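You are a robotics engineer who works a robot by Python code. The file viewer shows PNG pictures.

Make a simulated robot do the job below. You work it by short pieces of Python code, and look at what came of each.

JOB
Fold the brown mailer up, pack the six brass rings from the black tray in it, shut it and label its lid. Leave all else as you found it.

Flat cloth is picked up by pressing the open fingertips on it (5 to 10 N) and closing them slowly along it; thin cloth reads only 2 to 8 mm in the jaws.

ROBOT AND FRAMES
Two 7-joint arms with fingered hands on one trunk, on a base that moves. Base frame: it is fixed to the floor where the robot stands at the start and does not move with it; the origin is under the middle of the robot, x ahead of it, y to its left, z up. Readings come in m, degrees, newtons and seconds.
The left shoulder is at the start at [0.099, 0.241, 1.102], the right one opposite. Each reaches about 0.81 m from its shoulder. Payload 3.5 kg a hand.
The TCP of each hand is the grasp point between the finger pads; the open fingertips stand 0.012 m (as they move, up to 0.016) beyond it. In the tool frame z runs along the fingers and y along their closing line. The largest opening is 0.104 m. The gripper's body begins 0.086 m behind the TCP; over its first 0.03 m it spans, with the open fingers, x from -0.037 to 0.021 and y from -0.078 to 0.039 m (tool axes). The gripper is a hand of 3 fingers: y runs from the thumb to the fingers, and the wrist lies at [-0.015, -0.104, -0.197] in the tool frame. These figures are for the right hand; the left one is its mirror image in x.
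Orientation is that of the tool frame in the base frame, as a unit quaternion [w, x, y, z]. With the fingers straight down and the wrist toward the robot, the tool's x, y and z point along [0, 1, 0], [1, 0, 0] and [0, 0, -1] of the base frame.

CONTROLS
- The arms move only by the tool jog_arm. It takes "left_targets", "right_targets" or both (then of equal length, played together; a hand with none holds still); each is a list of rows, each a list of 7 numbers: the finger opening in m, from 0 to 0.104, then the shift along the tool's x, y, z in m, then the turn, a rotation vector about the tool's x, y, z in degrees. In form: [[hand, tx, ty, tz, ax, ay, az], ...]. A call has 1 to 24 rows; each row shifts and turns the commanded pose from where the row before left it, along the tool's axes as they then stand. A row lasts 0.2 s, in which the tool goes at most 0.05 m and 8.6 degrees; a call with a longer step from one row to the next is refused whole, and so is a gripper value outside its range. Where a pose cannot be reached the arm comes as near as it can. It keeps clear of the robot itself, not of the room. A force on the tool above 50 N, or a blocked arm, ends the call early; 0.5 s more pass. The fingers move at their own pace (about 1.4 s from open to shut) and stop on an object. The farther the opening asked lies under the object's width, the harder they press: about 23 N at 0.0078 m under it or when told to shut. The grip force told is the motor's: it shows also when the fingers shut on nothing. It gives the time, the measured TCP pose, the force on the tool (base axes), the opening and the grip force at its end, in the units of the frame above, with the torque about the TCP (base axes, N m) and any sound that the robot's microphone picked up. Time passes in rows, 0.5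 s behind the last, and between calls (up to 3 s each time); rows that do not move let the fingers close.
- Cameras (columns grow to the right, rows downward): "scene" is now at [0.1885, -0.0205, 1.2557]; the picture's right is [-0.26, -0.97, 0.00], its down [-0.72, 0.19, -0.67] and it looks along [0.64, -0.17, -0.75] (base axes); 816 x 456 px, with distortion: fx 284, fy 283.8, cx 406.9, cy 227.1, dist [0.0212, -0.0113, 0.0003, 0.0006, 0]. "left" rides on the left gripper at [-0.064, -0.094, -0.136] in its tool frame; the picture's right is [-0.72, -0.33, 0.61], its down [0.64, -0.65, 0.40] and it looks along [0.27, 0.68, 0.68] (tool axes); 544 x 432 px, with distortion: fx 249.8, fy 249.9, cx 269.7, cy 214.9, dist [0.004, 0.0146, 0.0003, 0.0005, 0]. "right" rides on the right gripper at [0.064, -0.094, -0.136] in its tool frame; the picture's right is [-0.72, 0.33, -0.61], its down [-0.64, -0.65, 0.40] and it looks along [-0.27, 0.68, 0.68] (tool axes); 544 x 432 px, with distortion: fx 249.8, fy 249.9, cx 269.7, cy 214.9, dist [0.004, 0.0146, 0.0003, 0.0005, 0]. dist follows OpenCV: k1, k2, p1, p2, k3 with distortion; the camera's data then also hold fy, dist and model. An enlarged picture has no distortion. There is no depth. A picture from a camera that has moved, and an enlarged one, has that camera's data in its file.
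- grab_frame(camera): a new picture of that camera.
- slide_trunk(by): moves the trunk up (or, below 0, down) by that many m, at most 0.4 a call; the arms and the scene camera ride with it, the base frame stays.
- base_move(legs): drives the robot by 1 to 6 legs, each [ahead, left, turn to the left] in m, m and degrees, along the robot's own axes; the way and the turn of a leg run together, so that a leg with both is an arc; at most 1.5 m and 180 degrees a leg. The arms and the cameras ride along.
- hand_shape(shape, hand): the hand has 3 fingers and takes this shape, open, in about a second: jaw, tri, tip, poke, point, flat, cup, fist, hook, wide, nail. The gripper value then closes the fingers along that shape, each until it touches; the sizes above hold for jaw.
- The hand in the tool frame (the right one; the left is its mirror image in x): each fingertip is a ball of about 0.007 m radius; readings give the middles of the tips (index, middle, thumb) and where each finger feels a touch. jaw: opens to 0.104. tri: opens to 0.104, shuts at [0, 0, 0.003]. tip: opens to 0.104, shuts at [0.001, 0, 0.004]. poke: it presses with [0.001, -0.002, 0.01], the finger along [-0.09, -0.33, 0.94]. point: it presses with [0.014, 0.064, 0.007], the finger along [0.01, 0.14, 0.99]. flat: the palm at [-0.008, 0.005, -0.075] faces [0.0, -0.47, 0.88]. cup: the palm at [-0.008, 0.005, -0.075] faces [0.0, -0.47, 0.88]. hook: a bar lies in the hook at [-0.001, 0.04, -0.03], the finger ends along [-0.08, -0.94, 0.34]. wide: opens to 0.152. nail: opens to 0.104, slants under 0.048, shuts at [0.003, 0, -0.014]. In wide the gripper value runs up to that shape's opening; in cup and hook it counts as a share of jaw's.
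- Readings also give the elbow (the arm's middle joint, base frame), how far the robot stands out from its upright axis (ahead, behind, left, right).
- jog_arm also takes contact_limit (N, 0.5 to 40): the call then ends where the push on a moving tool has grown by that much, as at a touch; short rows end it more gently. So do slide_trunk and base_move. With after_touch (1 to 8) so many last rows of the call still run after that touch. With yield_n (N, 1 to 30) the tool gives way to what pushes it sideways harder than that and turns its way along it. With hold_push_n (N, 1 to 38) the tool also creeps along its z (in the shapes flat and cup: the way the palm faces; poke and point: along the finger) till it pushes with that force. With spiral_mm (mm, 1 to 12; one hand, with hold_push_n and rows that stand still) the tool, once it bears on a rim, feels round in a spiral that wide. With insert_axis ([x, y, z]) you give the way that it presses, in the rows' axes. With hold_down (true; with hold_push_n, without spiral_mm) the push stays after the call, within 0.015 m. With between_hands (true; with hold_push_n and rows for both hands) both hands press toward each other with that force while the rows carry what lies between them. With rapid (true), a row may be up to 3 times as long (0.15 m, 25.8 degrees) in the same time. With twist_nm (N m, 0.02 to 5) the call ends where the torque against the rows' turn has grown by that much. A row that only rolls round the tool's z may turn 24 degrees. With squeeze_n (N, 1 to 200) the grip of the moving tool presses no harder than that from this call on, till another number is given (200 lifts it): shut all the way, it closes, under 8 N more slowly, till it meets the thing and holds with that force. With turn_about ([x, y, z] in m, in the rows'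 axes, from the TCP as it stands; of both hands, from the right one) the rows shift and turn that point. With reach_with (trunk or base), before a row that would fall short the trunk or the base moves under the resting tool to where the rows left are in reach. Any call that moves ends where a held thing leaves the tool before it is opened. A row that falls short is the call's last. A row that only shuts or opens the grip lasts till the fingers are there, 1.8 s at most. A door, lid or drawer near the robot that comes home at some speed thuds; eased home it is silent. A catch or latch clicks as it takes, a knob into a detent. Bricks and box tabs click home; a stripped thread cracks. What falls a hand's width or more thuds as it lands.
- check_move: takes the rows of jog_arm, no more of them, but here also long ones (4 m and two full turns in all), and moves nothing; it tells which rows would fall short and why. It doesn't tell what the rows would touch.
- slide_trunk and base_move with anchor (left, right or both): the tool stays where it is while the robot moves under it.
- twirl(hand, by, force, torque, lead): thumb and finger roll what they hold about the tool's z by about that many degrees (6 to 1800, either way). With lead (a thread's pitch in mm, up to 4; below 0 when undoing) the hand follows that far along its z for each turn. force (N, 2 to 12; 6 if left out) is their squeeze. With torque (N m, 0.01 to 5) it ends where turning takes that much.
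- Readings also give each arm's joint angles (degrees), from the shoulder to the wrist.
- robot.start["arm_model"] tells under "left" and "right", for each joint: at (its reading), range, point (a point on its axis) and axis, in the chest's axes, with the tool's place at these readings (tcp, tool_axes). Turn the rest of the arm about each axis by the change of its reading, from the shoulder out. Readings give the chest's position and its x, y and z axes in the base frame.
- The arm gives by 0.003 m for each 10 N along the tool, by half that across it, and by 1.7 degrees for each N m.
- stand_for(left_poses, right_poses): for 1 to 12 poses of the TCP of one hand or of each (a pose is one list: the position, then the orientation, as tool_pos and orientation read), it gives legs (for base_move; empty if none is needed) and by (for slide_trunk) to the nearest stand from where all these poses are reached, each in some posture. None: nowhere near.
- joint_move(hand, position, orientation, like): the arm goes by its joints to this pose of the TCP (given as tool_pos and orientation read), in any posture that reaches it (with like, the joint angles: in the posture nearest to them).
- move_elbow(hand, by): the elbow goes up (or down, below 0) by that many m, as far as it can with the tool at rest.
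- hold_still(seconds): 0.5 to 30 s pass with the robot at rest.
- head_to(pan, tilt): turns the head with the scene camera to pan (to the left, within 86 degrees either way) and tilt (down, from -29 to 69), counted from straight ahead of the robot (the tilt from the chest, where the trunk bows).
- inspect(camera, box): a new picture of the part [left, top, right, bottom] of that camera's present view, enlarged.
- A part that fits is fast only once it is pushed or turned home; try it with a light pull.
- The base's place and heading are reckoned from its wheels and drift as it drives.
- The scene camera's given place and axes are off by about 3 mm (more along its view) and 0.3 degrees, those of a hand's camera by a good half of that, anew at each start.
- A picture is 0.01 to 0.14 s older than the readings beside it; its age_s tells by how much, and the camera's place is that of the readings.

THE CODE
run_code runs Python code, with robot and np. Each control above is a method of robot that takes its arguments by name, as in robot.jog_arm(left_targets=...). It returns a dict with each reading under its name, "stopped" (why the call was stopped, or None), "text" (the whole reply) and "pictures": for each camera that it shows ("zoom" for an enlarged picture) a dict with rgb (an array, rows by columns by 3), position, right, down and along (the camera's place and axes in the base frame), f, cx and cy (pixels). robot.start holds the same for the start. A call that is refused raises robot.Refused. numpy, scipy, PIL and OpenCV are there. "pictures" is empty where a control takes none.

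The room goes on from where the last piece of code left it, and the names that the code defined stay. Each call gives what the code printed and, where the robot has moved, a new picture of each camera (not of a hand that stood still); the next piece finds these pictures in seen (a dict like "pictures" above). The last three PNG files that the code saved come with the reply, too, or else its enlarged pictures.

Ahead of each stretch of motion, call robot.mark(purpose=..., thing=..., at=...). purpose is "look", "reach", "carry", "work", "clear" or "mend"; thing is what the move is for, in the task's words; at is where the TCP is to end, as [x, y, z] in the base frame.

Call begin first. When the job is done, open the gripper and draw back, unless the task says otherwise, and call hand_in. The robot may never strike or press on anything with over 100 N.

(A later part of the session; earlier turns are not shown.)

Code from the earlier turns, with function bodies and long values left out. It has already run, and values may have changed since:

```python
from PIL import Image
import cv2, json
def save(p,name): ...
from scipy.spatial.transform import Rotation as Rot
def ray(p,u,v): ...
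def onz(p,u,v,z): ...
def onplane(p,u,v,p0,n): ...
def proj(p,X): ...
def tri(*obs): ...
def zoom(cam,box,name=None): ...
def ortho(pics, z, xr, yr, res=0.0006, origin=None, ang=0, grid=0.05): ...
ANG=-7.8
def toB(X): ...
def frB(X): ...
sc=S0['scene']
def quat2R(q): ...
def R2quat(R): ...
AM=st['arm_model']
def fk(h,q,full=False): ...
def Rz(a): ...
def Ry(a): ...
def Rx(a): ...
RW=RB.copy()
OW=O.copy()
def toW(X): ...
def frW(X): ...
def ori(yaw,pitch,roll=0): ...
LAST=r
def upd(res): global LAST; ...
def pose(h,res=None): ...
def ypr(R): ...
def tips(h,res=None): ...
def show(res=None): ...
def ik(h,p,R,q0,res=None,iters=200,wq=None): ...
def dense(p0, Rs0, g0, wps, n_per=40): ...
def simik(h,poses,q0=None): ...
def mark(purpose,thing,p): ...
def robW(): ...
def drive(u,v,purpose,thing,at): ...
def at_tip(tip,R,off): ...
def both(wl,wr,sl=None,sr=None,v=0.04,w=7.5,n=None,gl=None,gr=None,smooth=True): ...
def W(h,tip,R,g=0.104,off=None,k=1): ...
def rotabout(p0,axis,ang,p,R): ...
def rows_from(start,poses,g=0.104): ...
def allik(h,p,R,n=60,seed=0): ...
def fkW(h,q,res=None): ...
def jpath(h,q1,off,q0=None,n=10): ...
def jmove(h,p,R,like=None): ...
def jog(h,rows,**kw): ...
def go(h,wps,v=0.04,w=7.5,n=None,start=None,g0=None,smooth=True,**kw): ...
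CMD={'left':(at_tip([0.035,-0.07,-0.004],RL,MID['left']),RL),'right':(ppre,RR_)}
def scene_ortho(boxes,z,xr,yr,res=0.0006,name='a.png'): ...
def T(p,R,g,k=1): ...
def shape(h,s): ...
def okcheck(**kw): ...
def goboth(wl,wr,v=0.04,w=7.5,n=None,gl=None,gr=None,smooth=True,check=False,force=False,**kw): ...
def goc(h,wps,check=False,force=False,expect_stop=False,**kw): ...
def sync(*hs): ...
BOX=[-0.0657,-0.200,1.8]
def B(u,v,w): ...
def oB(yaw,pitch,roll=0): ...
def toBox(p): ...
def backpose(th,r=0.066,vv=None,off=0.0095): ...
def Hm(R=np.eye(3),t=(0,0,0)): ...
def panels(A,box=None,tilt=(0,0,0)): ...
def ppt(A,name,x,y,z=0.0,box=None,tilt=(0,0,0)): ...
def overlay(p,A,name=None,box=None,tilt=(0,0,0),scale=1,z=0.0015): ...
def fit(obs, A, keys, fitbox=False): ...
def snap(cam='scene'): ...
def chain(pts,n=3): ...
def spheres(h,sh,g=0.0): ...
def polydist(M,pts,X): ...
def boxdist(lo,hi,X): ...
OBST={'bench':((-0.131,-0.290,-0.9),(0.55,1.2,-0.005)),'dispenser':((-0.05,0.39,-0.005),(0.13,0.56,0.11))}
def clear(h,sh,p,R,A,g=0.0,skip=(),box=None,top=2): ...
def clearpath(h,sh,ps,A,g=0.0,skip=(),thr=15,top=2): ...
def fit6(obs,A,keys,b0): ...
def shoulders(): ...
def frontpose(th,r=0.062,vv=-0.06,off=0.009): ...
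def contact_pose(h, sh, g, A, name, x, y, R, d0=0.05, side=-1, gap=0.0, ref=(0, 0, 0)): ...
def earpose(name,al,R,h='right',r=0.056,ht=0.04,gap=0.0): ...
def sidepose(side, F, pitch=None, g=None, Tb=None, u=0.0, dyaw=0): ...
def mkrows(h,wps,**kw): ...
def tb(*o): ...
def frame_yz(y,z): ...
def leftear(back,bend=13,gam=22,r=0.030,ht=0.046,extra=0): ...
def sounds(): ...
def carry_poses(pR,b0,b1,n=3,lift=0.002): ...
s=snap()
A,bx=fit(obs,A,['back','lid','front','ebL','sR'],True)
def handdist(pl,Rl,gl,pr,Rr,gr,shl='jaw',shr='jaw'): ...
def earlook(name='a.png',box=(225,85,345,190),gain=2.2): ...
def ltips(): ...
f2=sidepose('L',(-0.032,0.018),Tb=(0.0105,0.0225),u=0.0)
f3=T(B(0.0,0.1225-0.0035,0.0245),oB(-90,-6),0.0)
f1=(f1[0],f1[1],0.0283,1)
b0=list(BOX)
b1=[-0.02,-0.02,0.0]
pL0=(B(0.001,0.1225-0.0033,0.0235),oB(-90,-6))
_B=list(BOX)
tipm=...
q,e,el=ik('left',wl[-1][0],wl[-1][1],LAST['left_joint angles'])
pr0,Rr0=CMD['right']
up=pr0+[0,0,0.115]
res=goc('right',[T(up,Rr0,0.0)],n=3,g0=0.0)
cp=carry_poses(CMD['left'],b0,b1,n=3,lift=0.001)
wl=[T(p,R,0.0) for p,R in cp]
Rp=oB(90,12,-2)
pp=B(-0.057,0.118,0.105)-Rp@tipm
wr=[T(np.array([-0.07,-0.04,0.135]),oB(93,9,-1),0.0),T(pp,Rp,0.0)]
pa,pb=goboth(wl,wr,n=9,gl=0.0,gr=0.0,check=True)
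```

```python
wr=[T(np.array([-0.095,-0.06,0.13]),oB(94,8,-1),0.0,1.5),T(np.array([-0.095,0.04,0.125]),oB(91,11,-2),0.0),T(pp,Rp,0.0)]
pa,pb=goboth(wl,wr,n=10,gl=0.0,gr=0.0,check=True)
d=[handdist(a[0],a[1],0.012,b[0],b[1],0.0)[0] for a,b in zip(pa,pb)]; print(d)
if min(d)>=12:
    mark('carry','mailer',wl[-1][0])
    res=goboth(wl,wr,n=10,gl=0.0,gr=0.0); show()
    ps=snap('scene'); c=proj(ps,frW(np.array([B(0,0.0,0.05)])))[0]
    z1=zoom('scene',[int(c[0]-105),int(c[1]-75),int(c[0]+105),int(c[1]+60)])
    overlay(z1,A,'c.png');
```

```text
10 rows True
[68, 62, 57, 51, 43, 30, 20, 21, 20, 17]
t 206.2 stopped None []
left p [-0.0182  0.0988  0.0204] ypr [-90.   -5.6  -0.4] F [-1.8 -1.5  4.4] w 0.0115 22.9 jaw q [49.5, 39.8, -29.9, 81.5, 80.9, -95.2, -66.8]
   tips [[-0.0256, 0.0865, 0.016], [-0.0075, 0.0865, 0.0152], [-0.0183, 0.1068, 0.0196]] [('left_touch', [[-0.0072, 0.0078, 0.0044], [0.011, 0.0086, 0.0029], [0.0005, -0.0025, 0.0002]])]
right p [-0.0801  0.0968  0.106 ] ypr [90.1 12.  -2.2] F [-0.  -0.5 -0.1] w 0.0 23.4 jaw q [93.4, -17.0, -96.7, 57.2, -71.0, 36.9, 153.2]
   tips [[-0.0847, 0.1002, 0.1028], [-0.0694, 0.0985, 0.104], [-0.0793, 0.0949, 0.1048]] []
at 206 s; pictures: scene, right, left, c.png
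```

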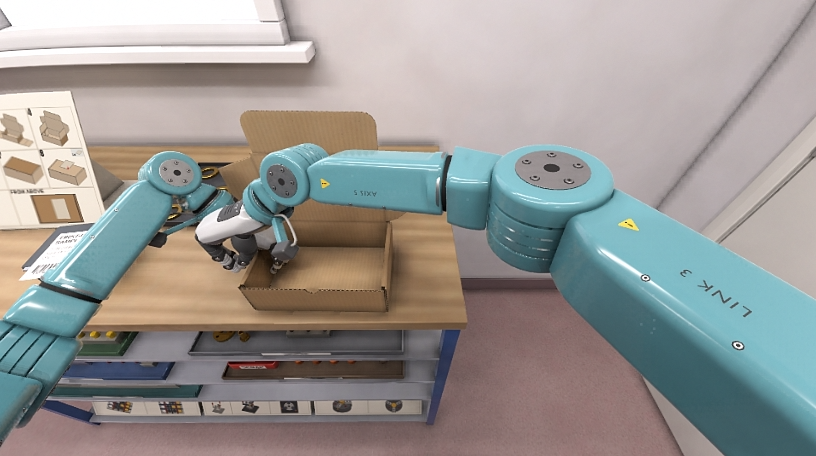

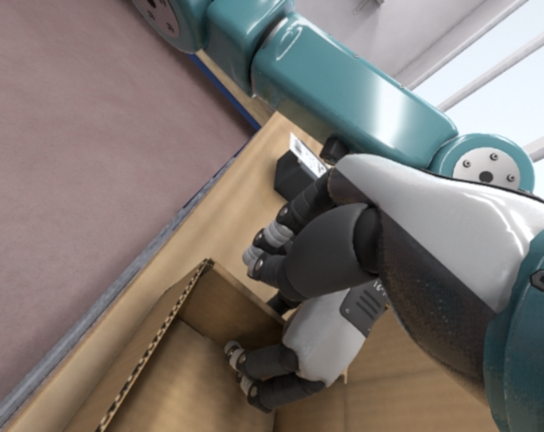

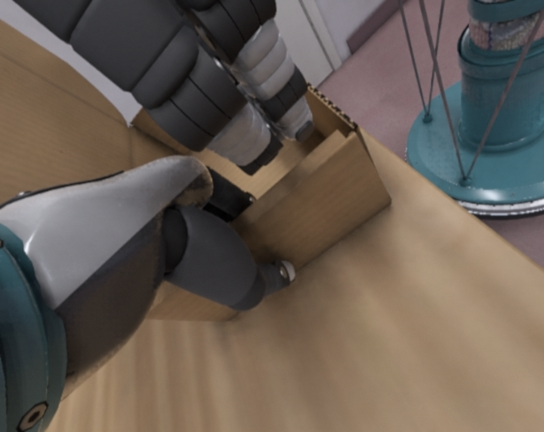

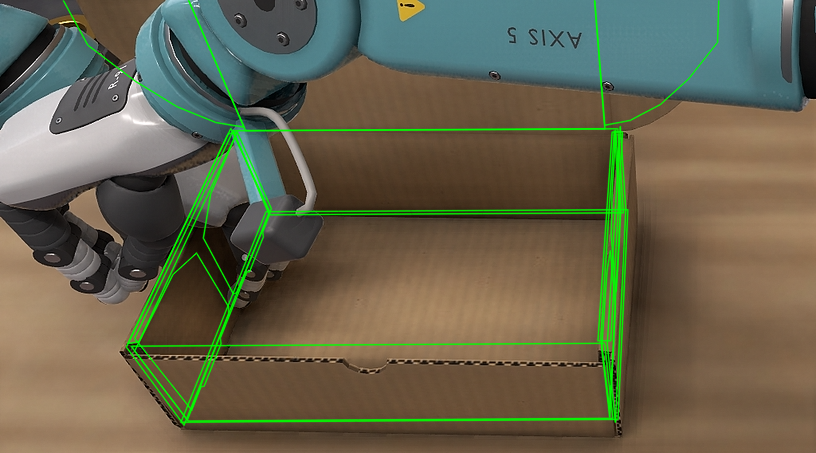

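```python
obs=[(z1,121,353,'sL',-0.08,0.078,-0.0015),(z1,180,429,'sL',-0.08,0.0,-0.0015),(z1,622,436,'sR',-0.08,0.0,-0.0015),(z1,628,133,'sR',0.0795,-0.078,-0.0015),(z1,366,361,'front',-0.077,0,0)]
A2,bx=fit(obs,A,['front'],fitbox=True); print(bx)
BOX[:]=bx; A=A2
overlay(z1,A,'c.png')
pl=snap('left'); overlay(pl,A,'l.png',scale=2); pr=snap('right'); overlay(pr,A,'r.png',scale=2)
print([toBox(t).round(4) for t in tips('right')],[toBox(t).round(4) for t in tips('left')])
```

```text
{'front': 86.9, 'u_mm': -25.4, 'v_mm': -22.7, 'ang': -0.9} res [-1.0, -0.6, -1.5, 1.2, 0.2, -2.2, 2.6, 1.1, -0.0, -0.0]
[np.float64(-0.02538182811243807), np.float64(-0.022707174332133793), np.float64(-0.9152139053909739)]
[array([-0.0612,  0.122 ,  0.1038]), array([-0.0459,  0.1205,  0.105 ]), array([-0.0558,  0.1168,  0.1058])] [array([-0.002 ,  0.1092,  0.017 ]), array([0.0161, 0.1095, 0.0162]), array([0.005 , 0.1296, 0.0206])]
at 206 s; pictures: c.png, l.png, r.png
```

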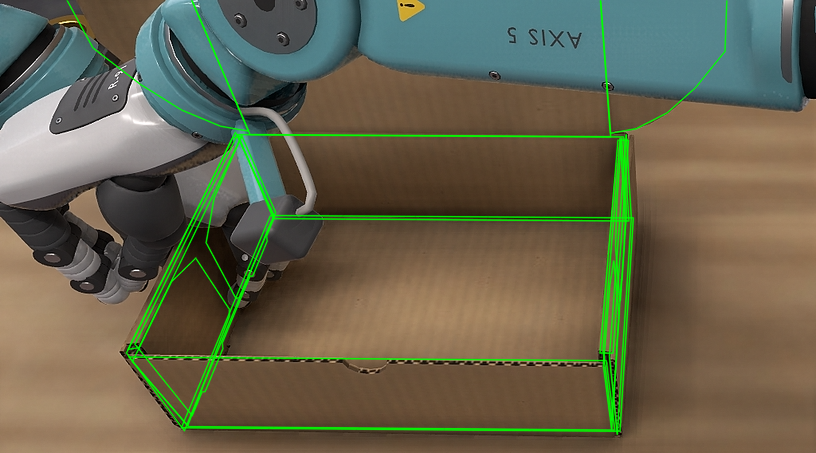

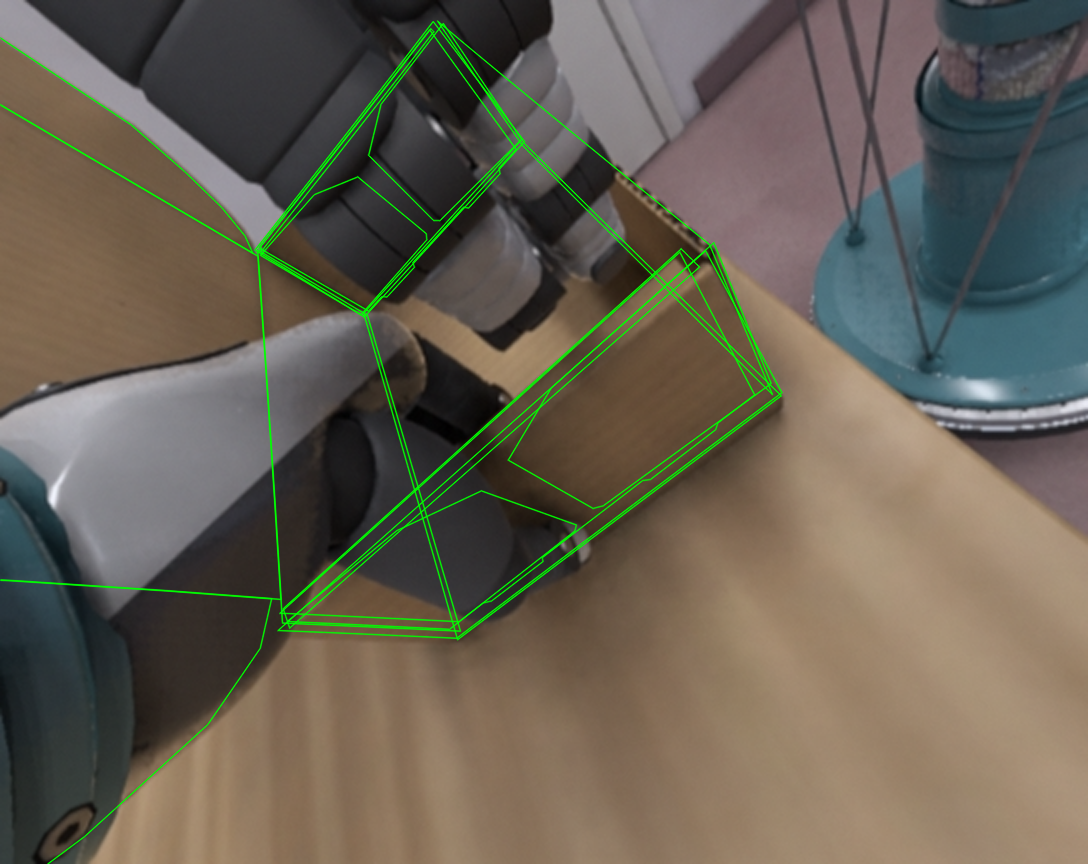

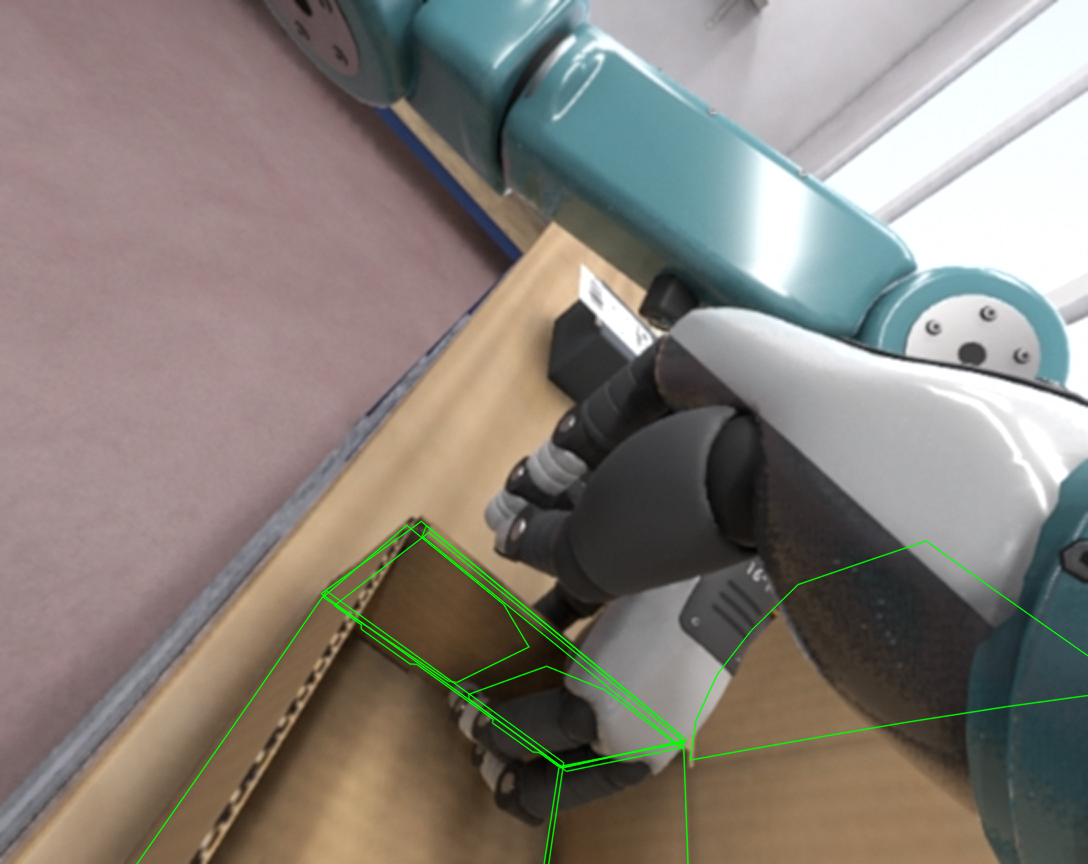

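```python
pdn=CMD['right'][0]+np.array([0.0,-0.0005,-0.0175])
mark('work','left side wall of the mailer',pdn-[0,0,0.009])
res=jog('left',[[0,0,0,0,0,0,0]],squeeze_n=6); show()
res=goc('right',[T(pdn,Rp,0.0),T(pdn-[0,0,0.011],Rp,0.0,6)],n=7,g0=0.0,expect_stop=True); show()
print([toBox(t).round(4) for t in tips('right')]); print(sounds() if callable(sounds) else '')
```

```text
t 206.9 stopped None []
left p [-0.0181  0.0991  0.02  ] ypr [-90.1  -5.7  -0.4] F [-0.7 -1.6  2.9] w 0.014 7.9 jaw q [49.5, 39.8, -30.0, 81.6, 80.9, -95.2, -66.8]
   tips [[-0.0234, 0.0878, 0.0164], [-0.0068, 0.0865, 0.0165], [-0.0187, 0.1073, 0.02]] [('left_mean force', [-1.31, -1.17, 3.99]), ('left_touch', [[-0.0062, 0.0073, 0.0036], [0.0109, 0.0072, 0.0034], [0.0004, -0.0025, 0.0005]])]
right p [-0.0789  0.0977  0.1058] ypr [90.1 12.  -2.3] F [ 0.  -0.1  0.5] w 0.0 23.3 jaw q [93.4, -16.9, -96.8, 57.2, -71.0, 36.7, 153.1]
   tips [[-0.0835, 0.1011, 0.1026], [-0.0682, 0.0993, 0.1038], [-0.0781, 0.0958, 0.1046]] [('right_mean force', [-0.11, 0.14, 0.1])]
t 209.0 stopped None ['heard: click, click']
left p [-0.0186  0.0993  0.0196] ypr [-90.   -5.8  -0.3] F [1.1 0.2 1.6] w 0.0129 6.5 jaw q [49.5, 39.9, -30.0, 81.7, 80.8, -95.2, -66.5]
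   tips [[-0.0242, 0.0876, 0.0145], [-0.0078, 0.0869, 0.0155], [-0.0184, 0.1084, 0.0184]] [('left_touch', [[-0.0059, 0.0072, 0.0046], [0.012, 0.0071, 0.0032], [-0.0001, -0.0034, 0.0012]])]
right p [-0.0796  0.0969  0.0851] ypr [89.9 12.4 -2.4] F [-1.4  0.  10.7] w 0.0 9.1 jaw q [88.9, -16.9, -94.3, 56.5, -76.5, 37.2, 153.0]
   tips [[-0.0842, 0.1003, 0.0819], [-0.0685, 0.0978, 0.0823], [-0.079, 0.0942, 0.0826]] []
[array([-0.0607,  0.1221,  0.0829]), array([-0.045 ,  0.1198,  0.0833]), array([-0.0555,  0.116 ,  0.0836])]
['heard: click, click']
None
at 209 s; pictures: scene, right
```

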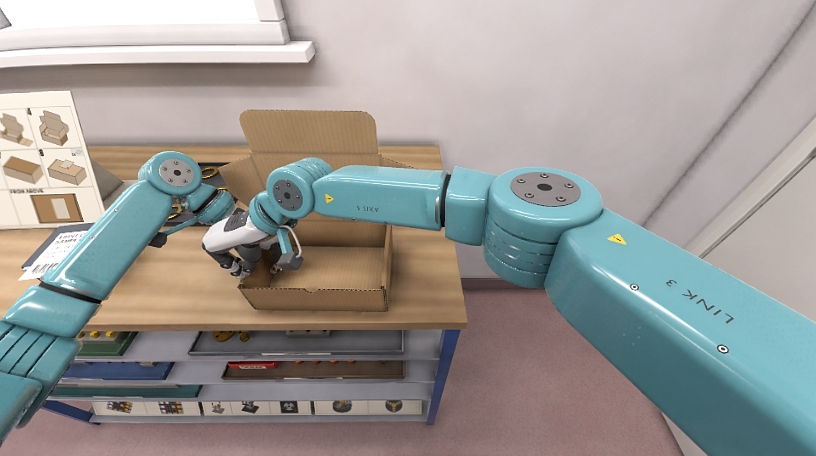

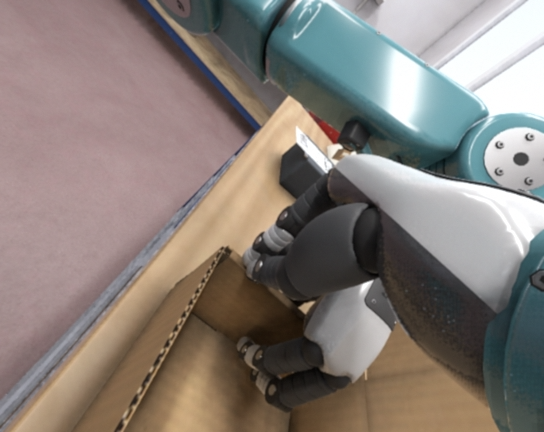

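```python
c=[]
for k,v in list(globals().items()):
    if isinstance(v,dict) and 'rgb' in v and 'position' in v:
        try:
            uv=proj(v,frW(np.array([[0.25,0.36,0.0]])))[0]; h,w=np.asarray(v['rgb']).shape[:2]
            d=(frW(np.array([0.25,0.36,0.0]))-v['position'])@v['along']
            if d>0 and 0<uv[0]<w and 0<uv[1]<h: c.append((k,(w,h),round(v['f']),toW(np.array(v['position'])).round(2).tolist(),uv.round().tolist()))
        except Exception as e: pass
for x in c: print(x)
```

```text
('z1', (816, 453), 954, [-0.37, -0.18, 0.48], [21.0, 36.0])
('sc', (816, 456), 284, [-0.52, 0.27, 0.35], [335.0, 104.0])
('pr', (544, 432), 250, [-0.15, -0.02, 0.22], [363.0, 290.0])
('s1', (816, 456), 284, [-0.56, 0.23, 0.33], [14.0, 64.0])
('ps', (816, 456), 284, [-0.37, -0.18, 0.48], [208.0, 192.0])
('s', (816, 456), 284, [-0.37, -0.18, 0.48], [208.0, 192.0])
('sr', (544, 432), 250, [-0.01, -0.35, 0.15], [443.0, 288.0])
at 209 s; pictures: none, as the robot has not moved
```

```python
ims=[]
for p in (sc,s,robot.start['pictures']['scene']):
    ims.append(ortho([p],OW[2]+0.015,(0.05,0.46),(0.2,0.52),res=0.0008,origin=OW,ang=ANG))
Image.fromarray(np.hstack(ims)).save('a.png')
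save(sc,'b.png')
```

```text
at 209 s; pictures: a.png, b.png
```

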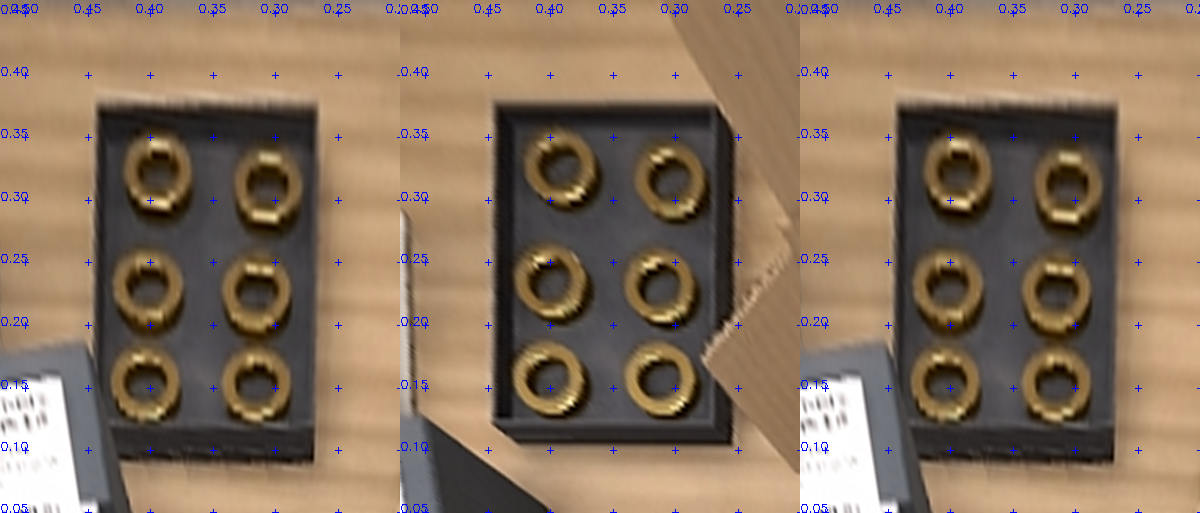

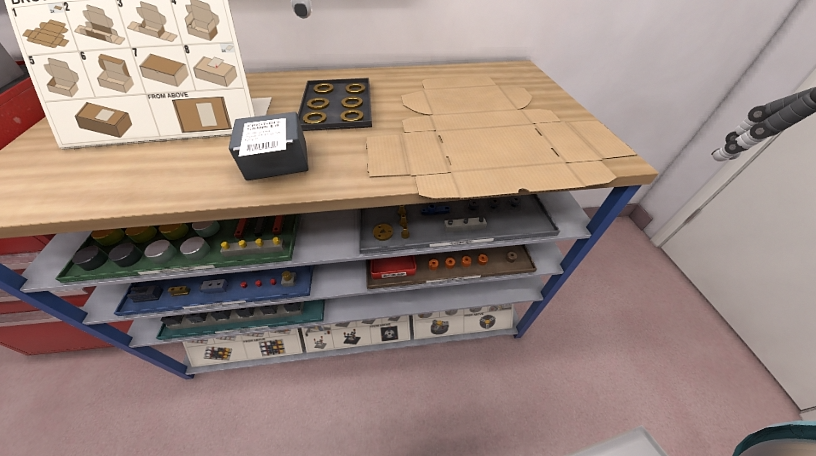

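```python
print(robW(), shoulders(), toW(np.array(LAST['left_elbow'])), toW(np.array(LAST['right_elbow'])))
def fake(u,v,th):
    c=robW(); r=dict(LAST); C=np.array(LAST['chest axes']).T; cp=toW(np.array(LAST['chest position']))
    Rr=Rz(th-c[2]); cp2=np.array([u,v,0])+Rr@(cp-[c[0],c[1],0])
    r['chest position']=frW(cp2); r['chest axes']=(Rr@C).T; return r
RINGS=[(0.155,0.313),(0.155,0.401),(0.229,0.312),(0.233,0.400),(0.315,0.304),(0.325,0.391)]
for st in [(-0.44,0.10,-18),(-0.45,0.12,-22)]:
    r=fake(*st); print(st,[toW(np.array(r['chest axes']).T@[0.02,s*0.2405,0]+r['chest position']).round(3) for s in (1,-1)])
    q=np.array(LAST['left_joint angles'])
    for nm,p,yaw in [('a',(0.0,0.2,0.15),-60),('b',(0.1,0.3,0.1),-30),('r0',(0.155,0.313,0.012),-20),('r1',(0.155,0.40,0.012),-20),('r5',(0.325,0.391,0.012),-20),('r5',(0.325,0.391,0.012),20),('r5up',(0.325,0.391,0.08),-20),('m',(-0.03,0.15,0.12),-30),('box',(0.01,0.05,0.012),-30),('box',(-0.06,-0.1,0.012),-45)]:
        q,e,el=ik('left',np.array(p),ori(yaw,0),q,r); print(' ',nm,yaw,q.round(0),round(e,4),el.round(2))
def qW(p,R): return [float(x) for x in frW(np.array(p))]+[float(x) for x in R2quat(RW@R)]
print(robot.stand_for(left_poses=[qW((u,v,0.012),ori(-20,0)) for u,v in RINGS]+[qW((-0.06,-0.1,0.012),ori(-45,0)),qW((0.01,0.05,0.012),ori(-30,0))])['text'])
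```

```text
[-0.5135 -0.1786 -0.3   ] [array([-0.453,  0.063,  0.326]), array([-0.455, -0.418,  0.325])] [-0.2686  0.2456  0.1668] [-0.1755 -0.3036  0.2895]
(-0.44, 0.1, -18) [array([-0.309,  0.311,  0.326]), array([-0.457, -0.146,  0.325])]
  a -60 [ 36.  55. -12. 136.  74. -90.  12.] 0.0 [-0.13  0.51  0.19]
  b -30 [ 19.  60.  -1. 122.  59. -80.  18.] 0.0001 [-0.17  0.54  0.19]
  r0 -20 [ 20.  52.  -9. 107.  44. -71.  18.] 0.0001 [-0.17  0.51  0.15]
  r1 -20 [  7.  61.   2. 101.  57. -62.   8.] 0.0 [-0.2   0.55  0.18]
  r5 -20 [ 63.  39. -21.  37.  53. -59. -25.] 0.0 [-0.05  0.42  0.22]
  r5 20 [ 58.  37. -25.  52.  22. -67.  35.] 0.0 [-0.05  0.41  0.19]
  r5up -20 [ 67.  42. -22.  45.  52. -68. -20.] 0.0 [-0.04  0.43  0.24]
  m -30 [ 66.  54. -59. 144.  51. -94.  66.] 0.0131 [-0.07  0.47  0.24]
  box -30 [ 59.  36. -73. 123.  27. -85.  66.] 0.0 [-0.06  0.39  0.17]
  box -45 [ 62.   9. -79. 106.  26. -85.  61.] 0.0 [-0.06  0.25  0.16]
(-0.45, 0.12, -22) [array([-0.304,  0.322,  0.326]), array([-0.484, -0.124,  0.325])]
  a -60 [ 33.  57.  -9. 137.  73. -89.  14.] 0.0 [-0.12  0.52  0.19]
  b -30 [ 13.  62.   4. 124.  58. -80.  21.] 0.0002 [-0.16  0.55  0.19]
  r0 -20 [ 16.  54.  -6. 108.  44. -71.  21.] 0.0001 [-0.16  0.52  0.15]
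  r1 -20 [ -0.  62.   9. 103.  56. -61.  11.] 0.0 [-0.19  0.57  0.19]
  r5 -20 [ 58.  43. -19.  42.  53. -60. -21.] 0.0 [-0.05  0.43  0.21]
  r5 20 [ 55.  40. -23.  55.  22. -68.  37.] 0.0002 [-0.05  0.42  0.19]
  r5up -20 [ 63.  46. -20.  49.  53. -68. -16.] 0.0 [-0.04  0.44  0.23]
  m -30 [ 65.  55. -58. 144.  50. -96.  68.] 0.0124 [-0.06  0.47  0.24]
  box -30 [ 58.  37. -71. 122.  27. -86.  67.] 0.0 [-0.05  0.39  0.17]
  box -45 [ 62.  11. -77. 105.  26. -85.  62.] 0.0 [-0.06  0.25  0.16]
legs: [[0.15, 0.3, 0.0], [0.0, 0.0, -30.0]]
by: 0.0
at 209 s; pictures: scene
```

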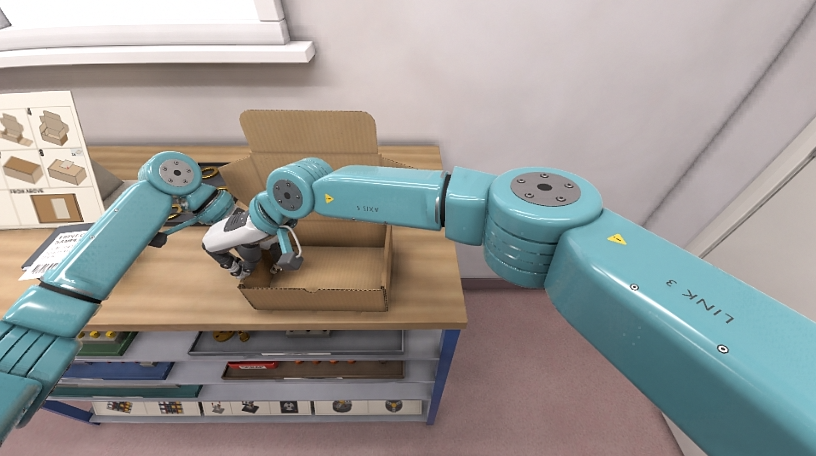

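```python
zA=zoom('scene',[0,80,200,300],'a.png')
Image.fromarray(cv2.resize(np.asarray(sc['rgb'])[0:200,180:400].astype(np.uint8),None,fx=4,fy=4,interpolation=cv2.INTER_CUBIC)).save('b.png')
```

```text
at 209 s; pictures: a.png, b.png
```

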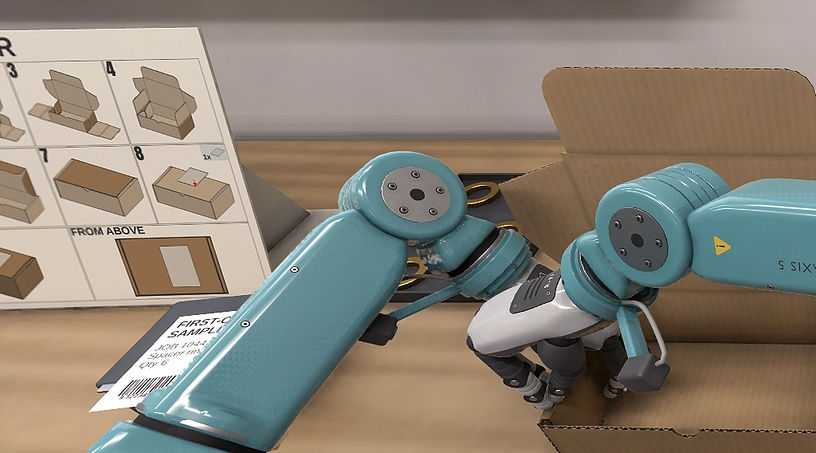

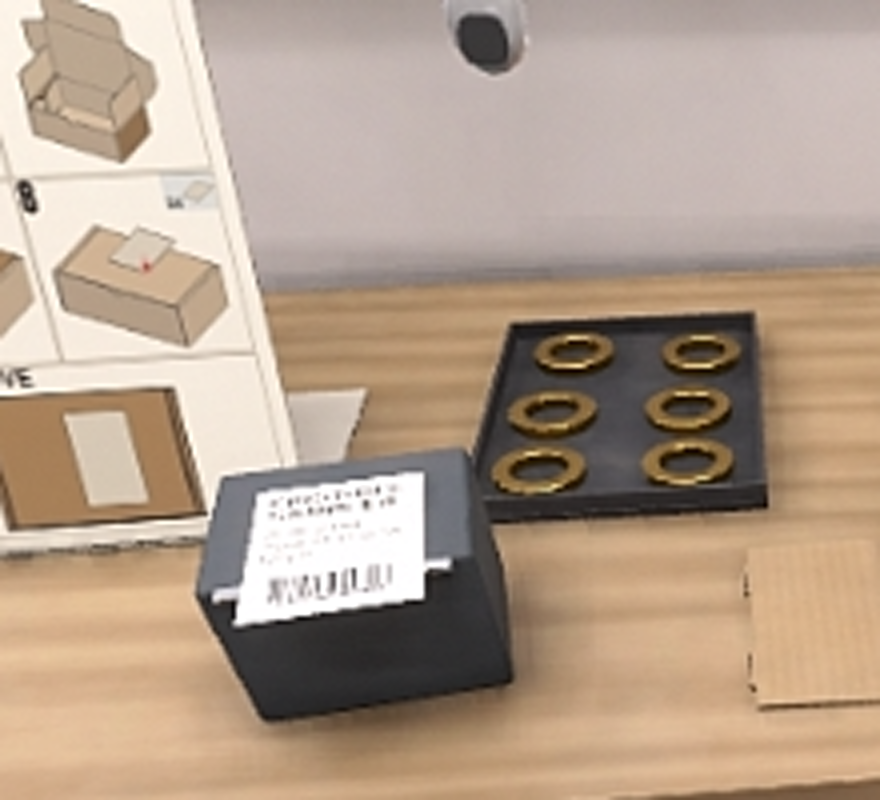

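```python
def scp(x,y): return (sc,180+(x+0.5)/4-0.5,(y+0.5)/4-0.5)
def tw(*o):
    X,e=tri(*o); return toW(X).round(4),e
print('board hline end',tw((zA,247,220),scp(253,353)), tw((zA,223,143),scp(210,170)))
print('board top right', )
print('disp front top left',tw((zA,96,386),scp(196,594)),'back top left',tw((zA,172,301),scp(220,477)))
print('label front left',tw((zA,89,412),scp(234,626)),'label back left',tw((zA,176,317),scp(258,487)))
for nm,xy in dict(fbl=(265,719),fbr=(512,684)).items(): print(nm,toW(onz(*scp(*xy),OW[2]-0.004)).round(3))
for z in (0.09,0.1):
  print(z,[toW(onz(*scp(*xy),OW[2]+z)).round(3) for xy in [(474,558),(466,450),(425,600),(423,472)]])
print('foot',toW(onz(*scp(368,390),OW[2]-0.002)).round(3))
```

```text
board hline end (array([0.168 , 0.5435, 0.0839]), [0.0008, 0.0008]) (array([0.2082, 0.5428, 0.1598]), [0.0001, 0.0001])
board top right
disp front top left (array([-0.056 ,  0.5178,  0.0703]), [0.001, 0.001]) back top left (array([0.0464, 0.5339, 0.0737]), [0.0006, 0.0006])
label front left (array([-0.0851,  0.4942,  0.072 ]), [0.0007, 0.0007]) label back left (array([0.0221, 0.5074, 0.0776]), [0.0012, 0.0012])
fbl [-0.047  0.522 -0.004]
fbr [-0.033  0.406 -0.004]
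0.09 [array([-0.073,  0.393,  0.09 ]), array([0.025, 0.409, 0.09 ]), array([-0.103,  0.409,  0.09 ]), array([0.005, 0.426, 0.09 ])]
0.1 [array([-0.091,  0.389,  0.1  ]), array([0.003, 0.403, 0.1  ]), array([-0.119,  0.404,  0.1  ]), array([-0.015,  0.42 ,  0.1  ])]
foot [ 0.316  0.538 -0.002]
at 209 s; pictures: none, as the robot has not moved
```

```python
A.update(sL=90,t1L=90,t2L=90)
OBST['dispenser']=((-0.09,0.395,-0.005),(0.065,0.54,0.08))
OBST['board']=((0.12,0.538,-0.005),(0.36,1.0,0.40))
sync()
pl0,Rl0=CMD['left']; pr0,Rr0=CMD['right']
wl=[T(pl0+[0,0,0.012],Rl0,0.035,3),T(pl0+[0,0.002,0.105],oB(-86,-2),0.04),T([-0.05,0.17,0.16],ori(-45,0),0.06),T([-0.07,0.207,0.17],ori(-12,0),0.068)]
wr=[T(pr0+[-0.008,-0.02,0.04],Rr0,0.0),T([-0.11,-0.15,0.18],ori(100,12),0.02),T([-0.12,-0.44,0.20],ori(115,12),0.035)]
pa,pb=goboth(wl,wr,gl=0.035,gr=0.0,check=True)
print([handdist(a[0],a[1],0.04,b[0],b[1],0.0)[0] for a,b in zip(pa,pb)])
clearpath('left','jaw',pa,A,0.04); clearpath('right','jaw',pb,A,0.0)
simik('left',pa[::3]+pa[-1:]); simik('right',pb[::4]+pb[-1:])
```

```text
15 rows True
[27, 32, 39, 64, 102, 149, 199, 249, 299, 348, 396, 444, 488, 519, 550]
   left 0 [(12, 'sL', 'thumb'), (12, 't1L', 'thumb')]
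   left 1 [(11, 't2L', 'mid'), (15, 'ebL', 'mid')]
0 [-0.019  0.099  0.031] [ 50.  40. -30.  83.  81. -96. -66.] 0.0002 [-0.27  0.25  0.17]
1 [-0.019  0.102  0.128] [  57.   42.  -24.   87.   88. -102.  -54.] 0.0 [-0.26  0.26  0.2 ]
2 [-0.032  0.132  0.149] [ 50.  51. -17.  98.  87. -96. -36.] 0.0001 [-0.29  0.29  0.2 ]
3 [-0.05  0.17  0.16] [ 39.  60.  -8. 107.  84. -89. -19.] 0.0001 [-0.34  0.32  0.21]
4 [-0.062  0.194  0.168] [ 29.  66.   0. 115.  78. -84.   2.] 0.0 [-0.38  0.34  0.23]
5 [-0.07   0.207  0.17 ] [ 23.  69.   5. 120.  71. -84.  16.] 0.0 [-0.39  0.34  0.23]
0 [-0.087  0.081  0.121] [ 94. -12. -94.  66. -77.  37. 160.] 0.0001 [-0.17 -0.33  0.31]
1 [-0.104 -0.054  0.167] [ 98.  14. -89.  93. -71.  44. 155.] 0.0 [-0.16 -0.46  0.33]
2 [-0.113 -0.212  0.187] [ 94.  39. -82. 105. -57.  59. 136.] 0.0 [-0.2  -0.59  0.32]
3 [-0.119 -0.363  0.198] [ 92.  58. -76. 102. -45.  81. 113.] 0.0 [-0.27 -0.66  0.32]
4 [-0.12 -0.44  0.2 ] [ 91.  63. -75.  94. -43.  93. 102.] 0.0 [-0.3  -0.68  0.32]
at 209 s; pictures: scene
```

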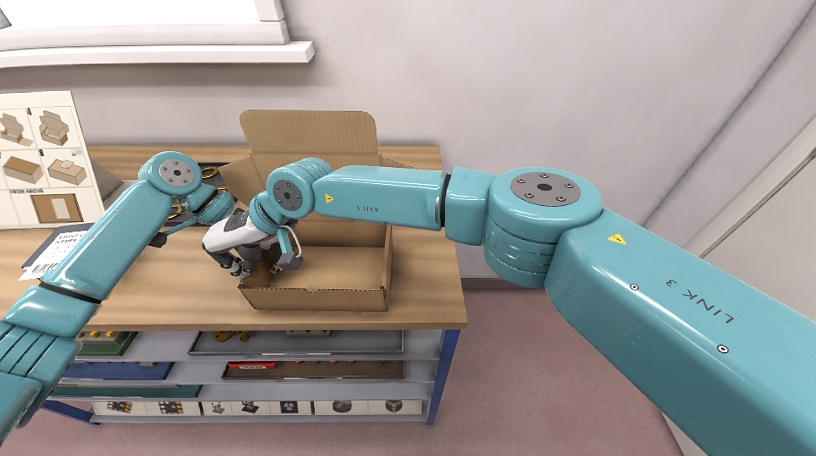

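```python
wl[0]=T(pl0+[0,0,0.001],Rl0,0.035,75)
mark('clear','mailer',wl[-1][0])
res=goboth(wl,wr,gl=0.035,gr=0.0,squeeze_n=200); show(); sync()
print(toW(np.array(LAST['left_elbow'])), toW(np.array(LAST['right_elbow'])))
ps=snap('scene'); c=proj(ps,frW(np.array([B(0,0.0,0.05)])))[0]
z1=zoom('scene',[int(c[0]-105),int(c[1]-75),int(c[0]+105),int(c[1]+60)],'c.png')
c=proj(ps,frW(np.array([[0.24,0.355,0.0]])))[0]
zT0=zoom('scene',[int(c[0]-65),int(c[1]-40),int(c[0]+65),int(c[1]+40)],'a.png')
zD0=zoom('scene',[0,200,150,300],'b.png')
```

```text
t 213.3 stopped None []
left p [-0.0695  0.2073  0.1702] ypr [-12.   -0.3   0. ] F [ 0.2  0.2 -0.1] w 0.0656 0.0 jaw q [23.1, 77.2, 0.4, 120.5, 75.7, -76.5, 19.5]
   tips [[-0.0304, 0.1924, 0.1658], [-0.0274, 0.2098, 0.1658], [-0.1101, 0.216, 0.1673]] []
right p [-0.1199 -0.4408  0.1955] ypr [114.9  11.8   0.2] F [-0.1  0.3 -0.4] w 0.0322 0.0 jaw q [90.2, 63.3, -73.4, 94.3, -43.3, 93.7, 102.1]
   tips [[-0.1355, -0.421, 0.1962], [-0.1203, -0.4131, 0.1965], [-0.1093, -0.4621, 0.1882]] []
[-0.4032  0.3583  0.269 ] [-0.2951 -0.6763  0.3142]
at 213 s; pictures: scene, right, left, c.png, a.png, b.png
```

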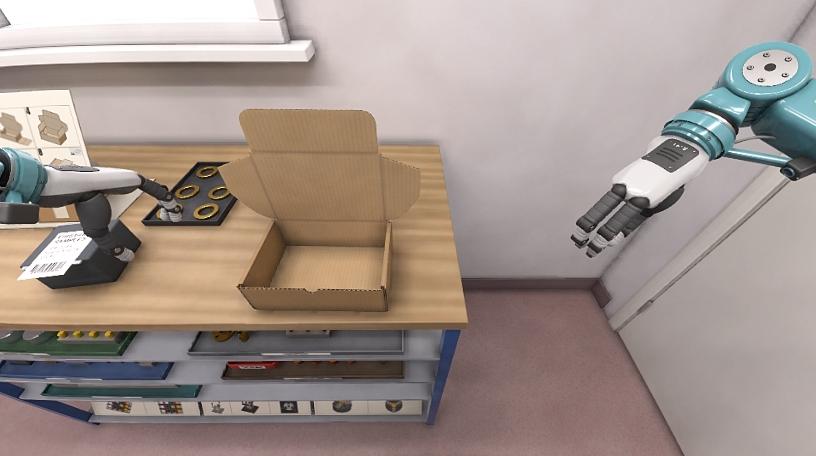

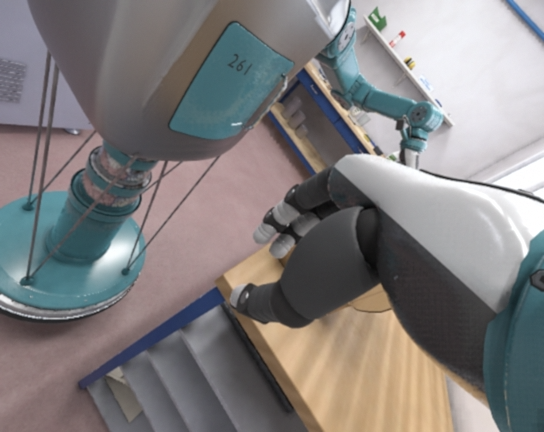

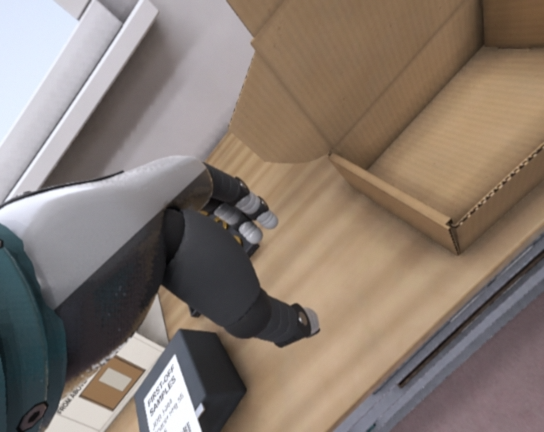

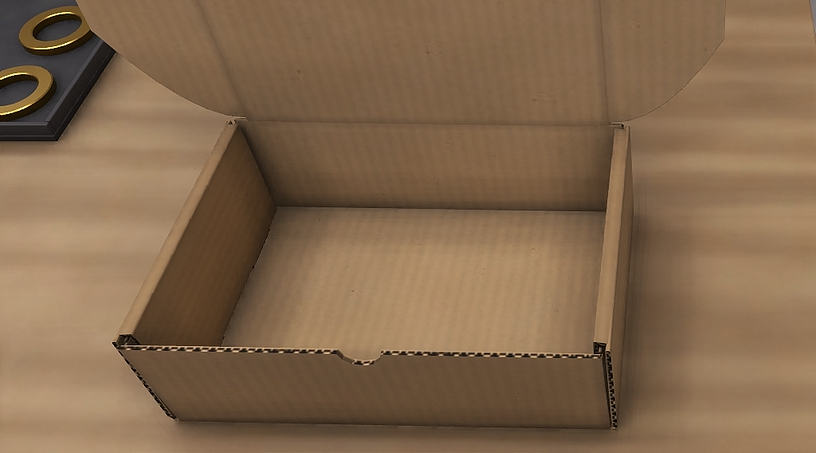

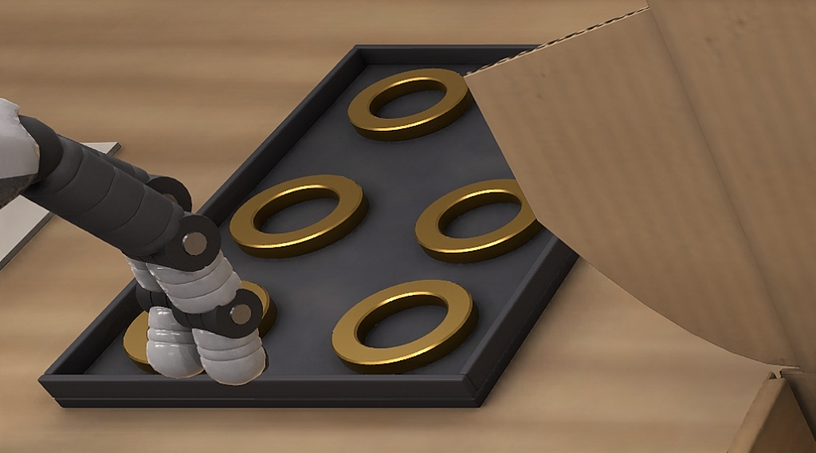

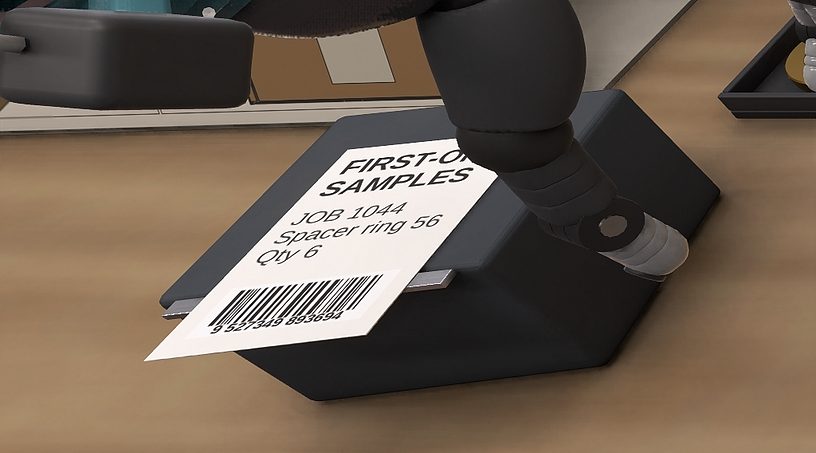

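```python
def drive2(u,v,th,purpose,thing,at):
    c=robW(); d=Rz(-c[2])[:2,:2]@(np.array([u,v])-c[:2]); t=np.radians(th-c[2])
    if abs(t)>1e-3:
        V=np.array([[np.sin(t),-(1-np.cos(t))],[1-np.cos(t),np.sin(t)]])/t; d=np.linalg.solve(V,d)
    mark(purpose,thing,at); return upd(robot.base_move(legs=[[float(d[0]),float(d[1]),float(th-c[2])]]))
ps0=ps; z10=z1
res=drive2(-0.44,0.10,-18,'reach','brass rings',[0.10,0.33,0.17]); sync(); show(); print(robW(),shoulders())
print(toW(np.array(LAST['left_elbow'])), toW(np.array(LAST['right_elbow'])))
ps=snap('scene'); c=proj(ps,frW(np.array([B(0,0.0,0.05)])))[0]
z1=zoom('scene',[int(c[0]-105),int(c[1]-75),int(c[0]+105),int(c[1]+75)],'c.png')
c=proj(ps,frW(np.array([[0.24,0.355,0.0]])))[0]
zT=zoom('scene',[int(c[0]-75),int(c[1]-45),int(c[0]+75),int(c[1]+45)],'a.png')
```

```text
t 215.6 stopped None []
left p [0.0976 0.3405 0.1704] ypr [-29.2  -0.1   0.2] F [-0.3 -0.   0. ] w 0.0656 0.0 jaw q [23.1, 77.3, 0.4, 120.7, 75.6, -76.5, 19.7]
   tips [[0.1305, 0.3147, 0.1661], [0.1386, 0.3304, 0.1662], [0.0614, 0.3609, 0.1673]] []
right p [-0.1414 -0.2623  0.1958] ypr [97.8 11.8  0.2] F [0.  0.7 0.6] w 0.0322 0.0 jaw q [90.2, 63.3, -73.4, 94.3, -43.3, 93.7, 102.1]
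   tips [[-0.1505, -0.2388, 0.1966], [-0.1337, -0.2357, 0.1969], [-0.1375, -0.2857, 0.1885]] []
[ -0.439    0.1043 -17.4   ] [array([-0.31 ,  0.317,  0.322]), array([-0.455, -0.141,  0.323])]
[-0.1745  0.5823  0.2681] [-0.3798 -0.4338  0.3146]
at 216 s; pictures: scene, right, left, c.png, a.png
```

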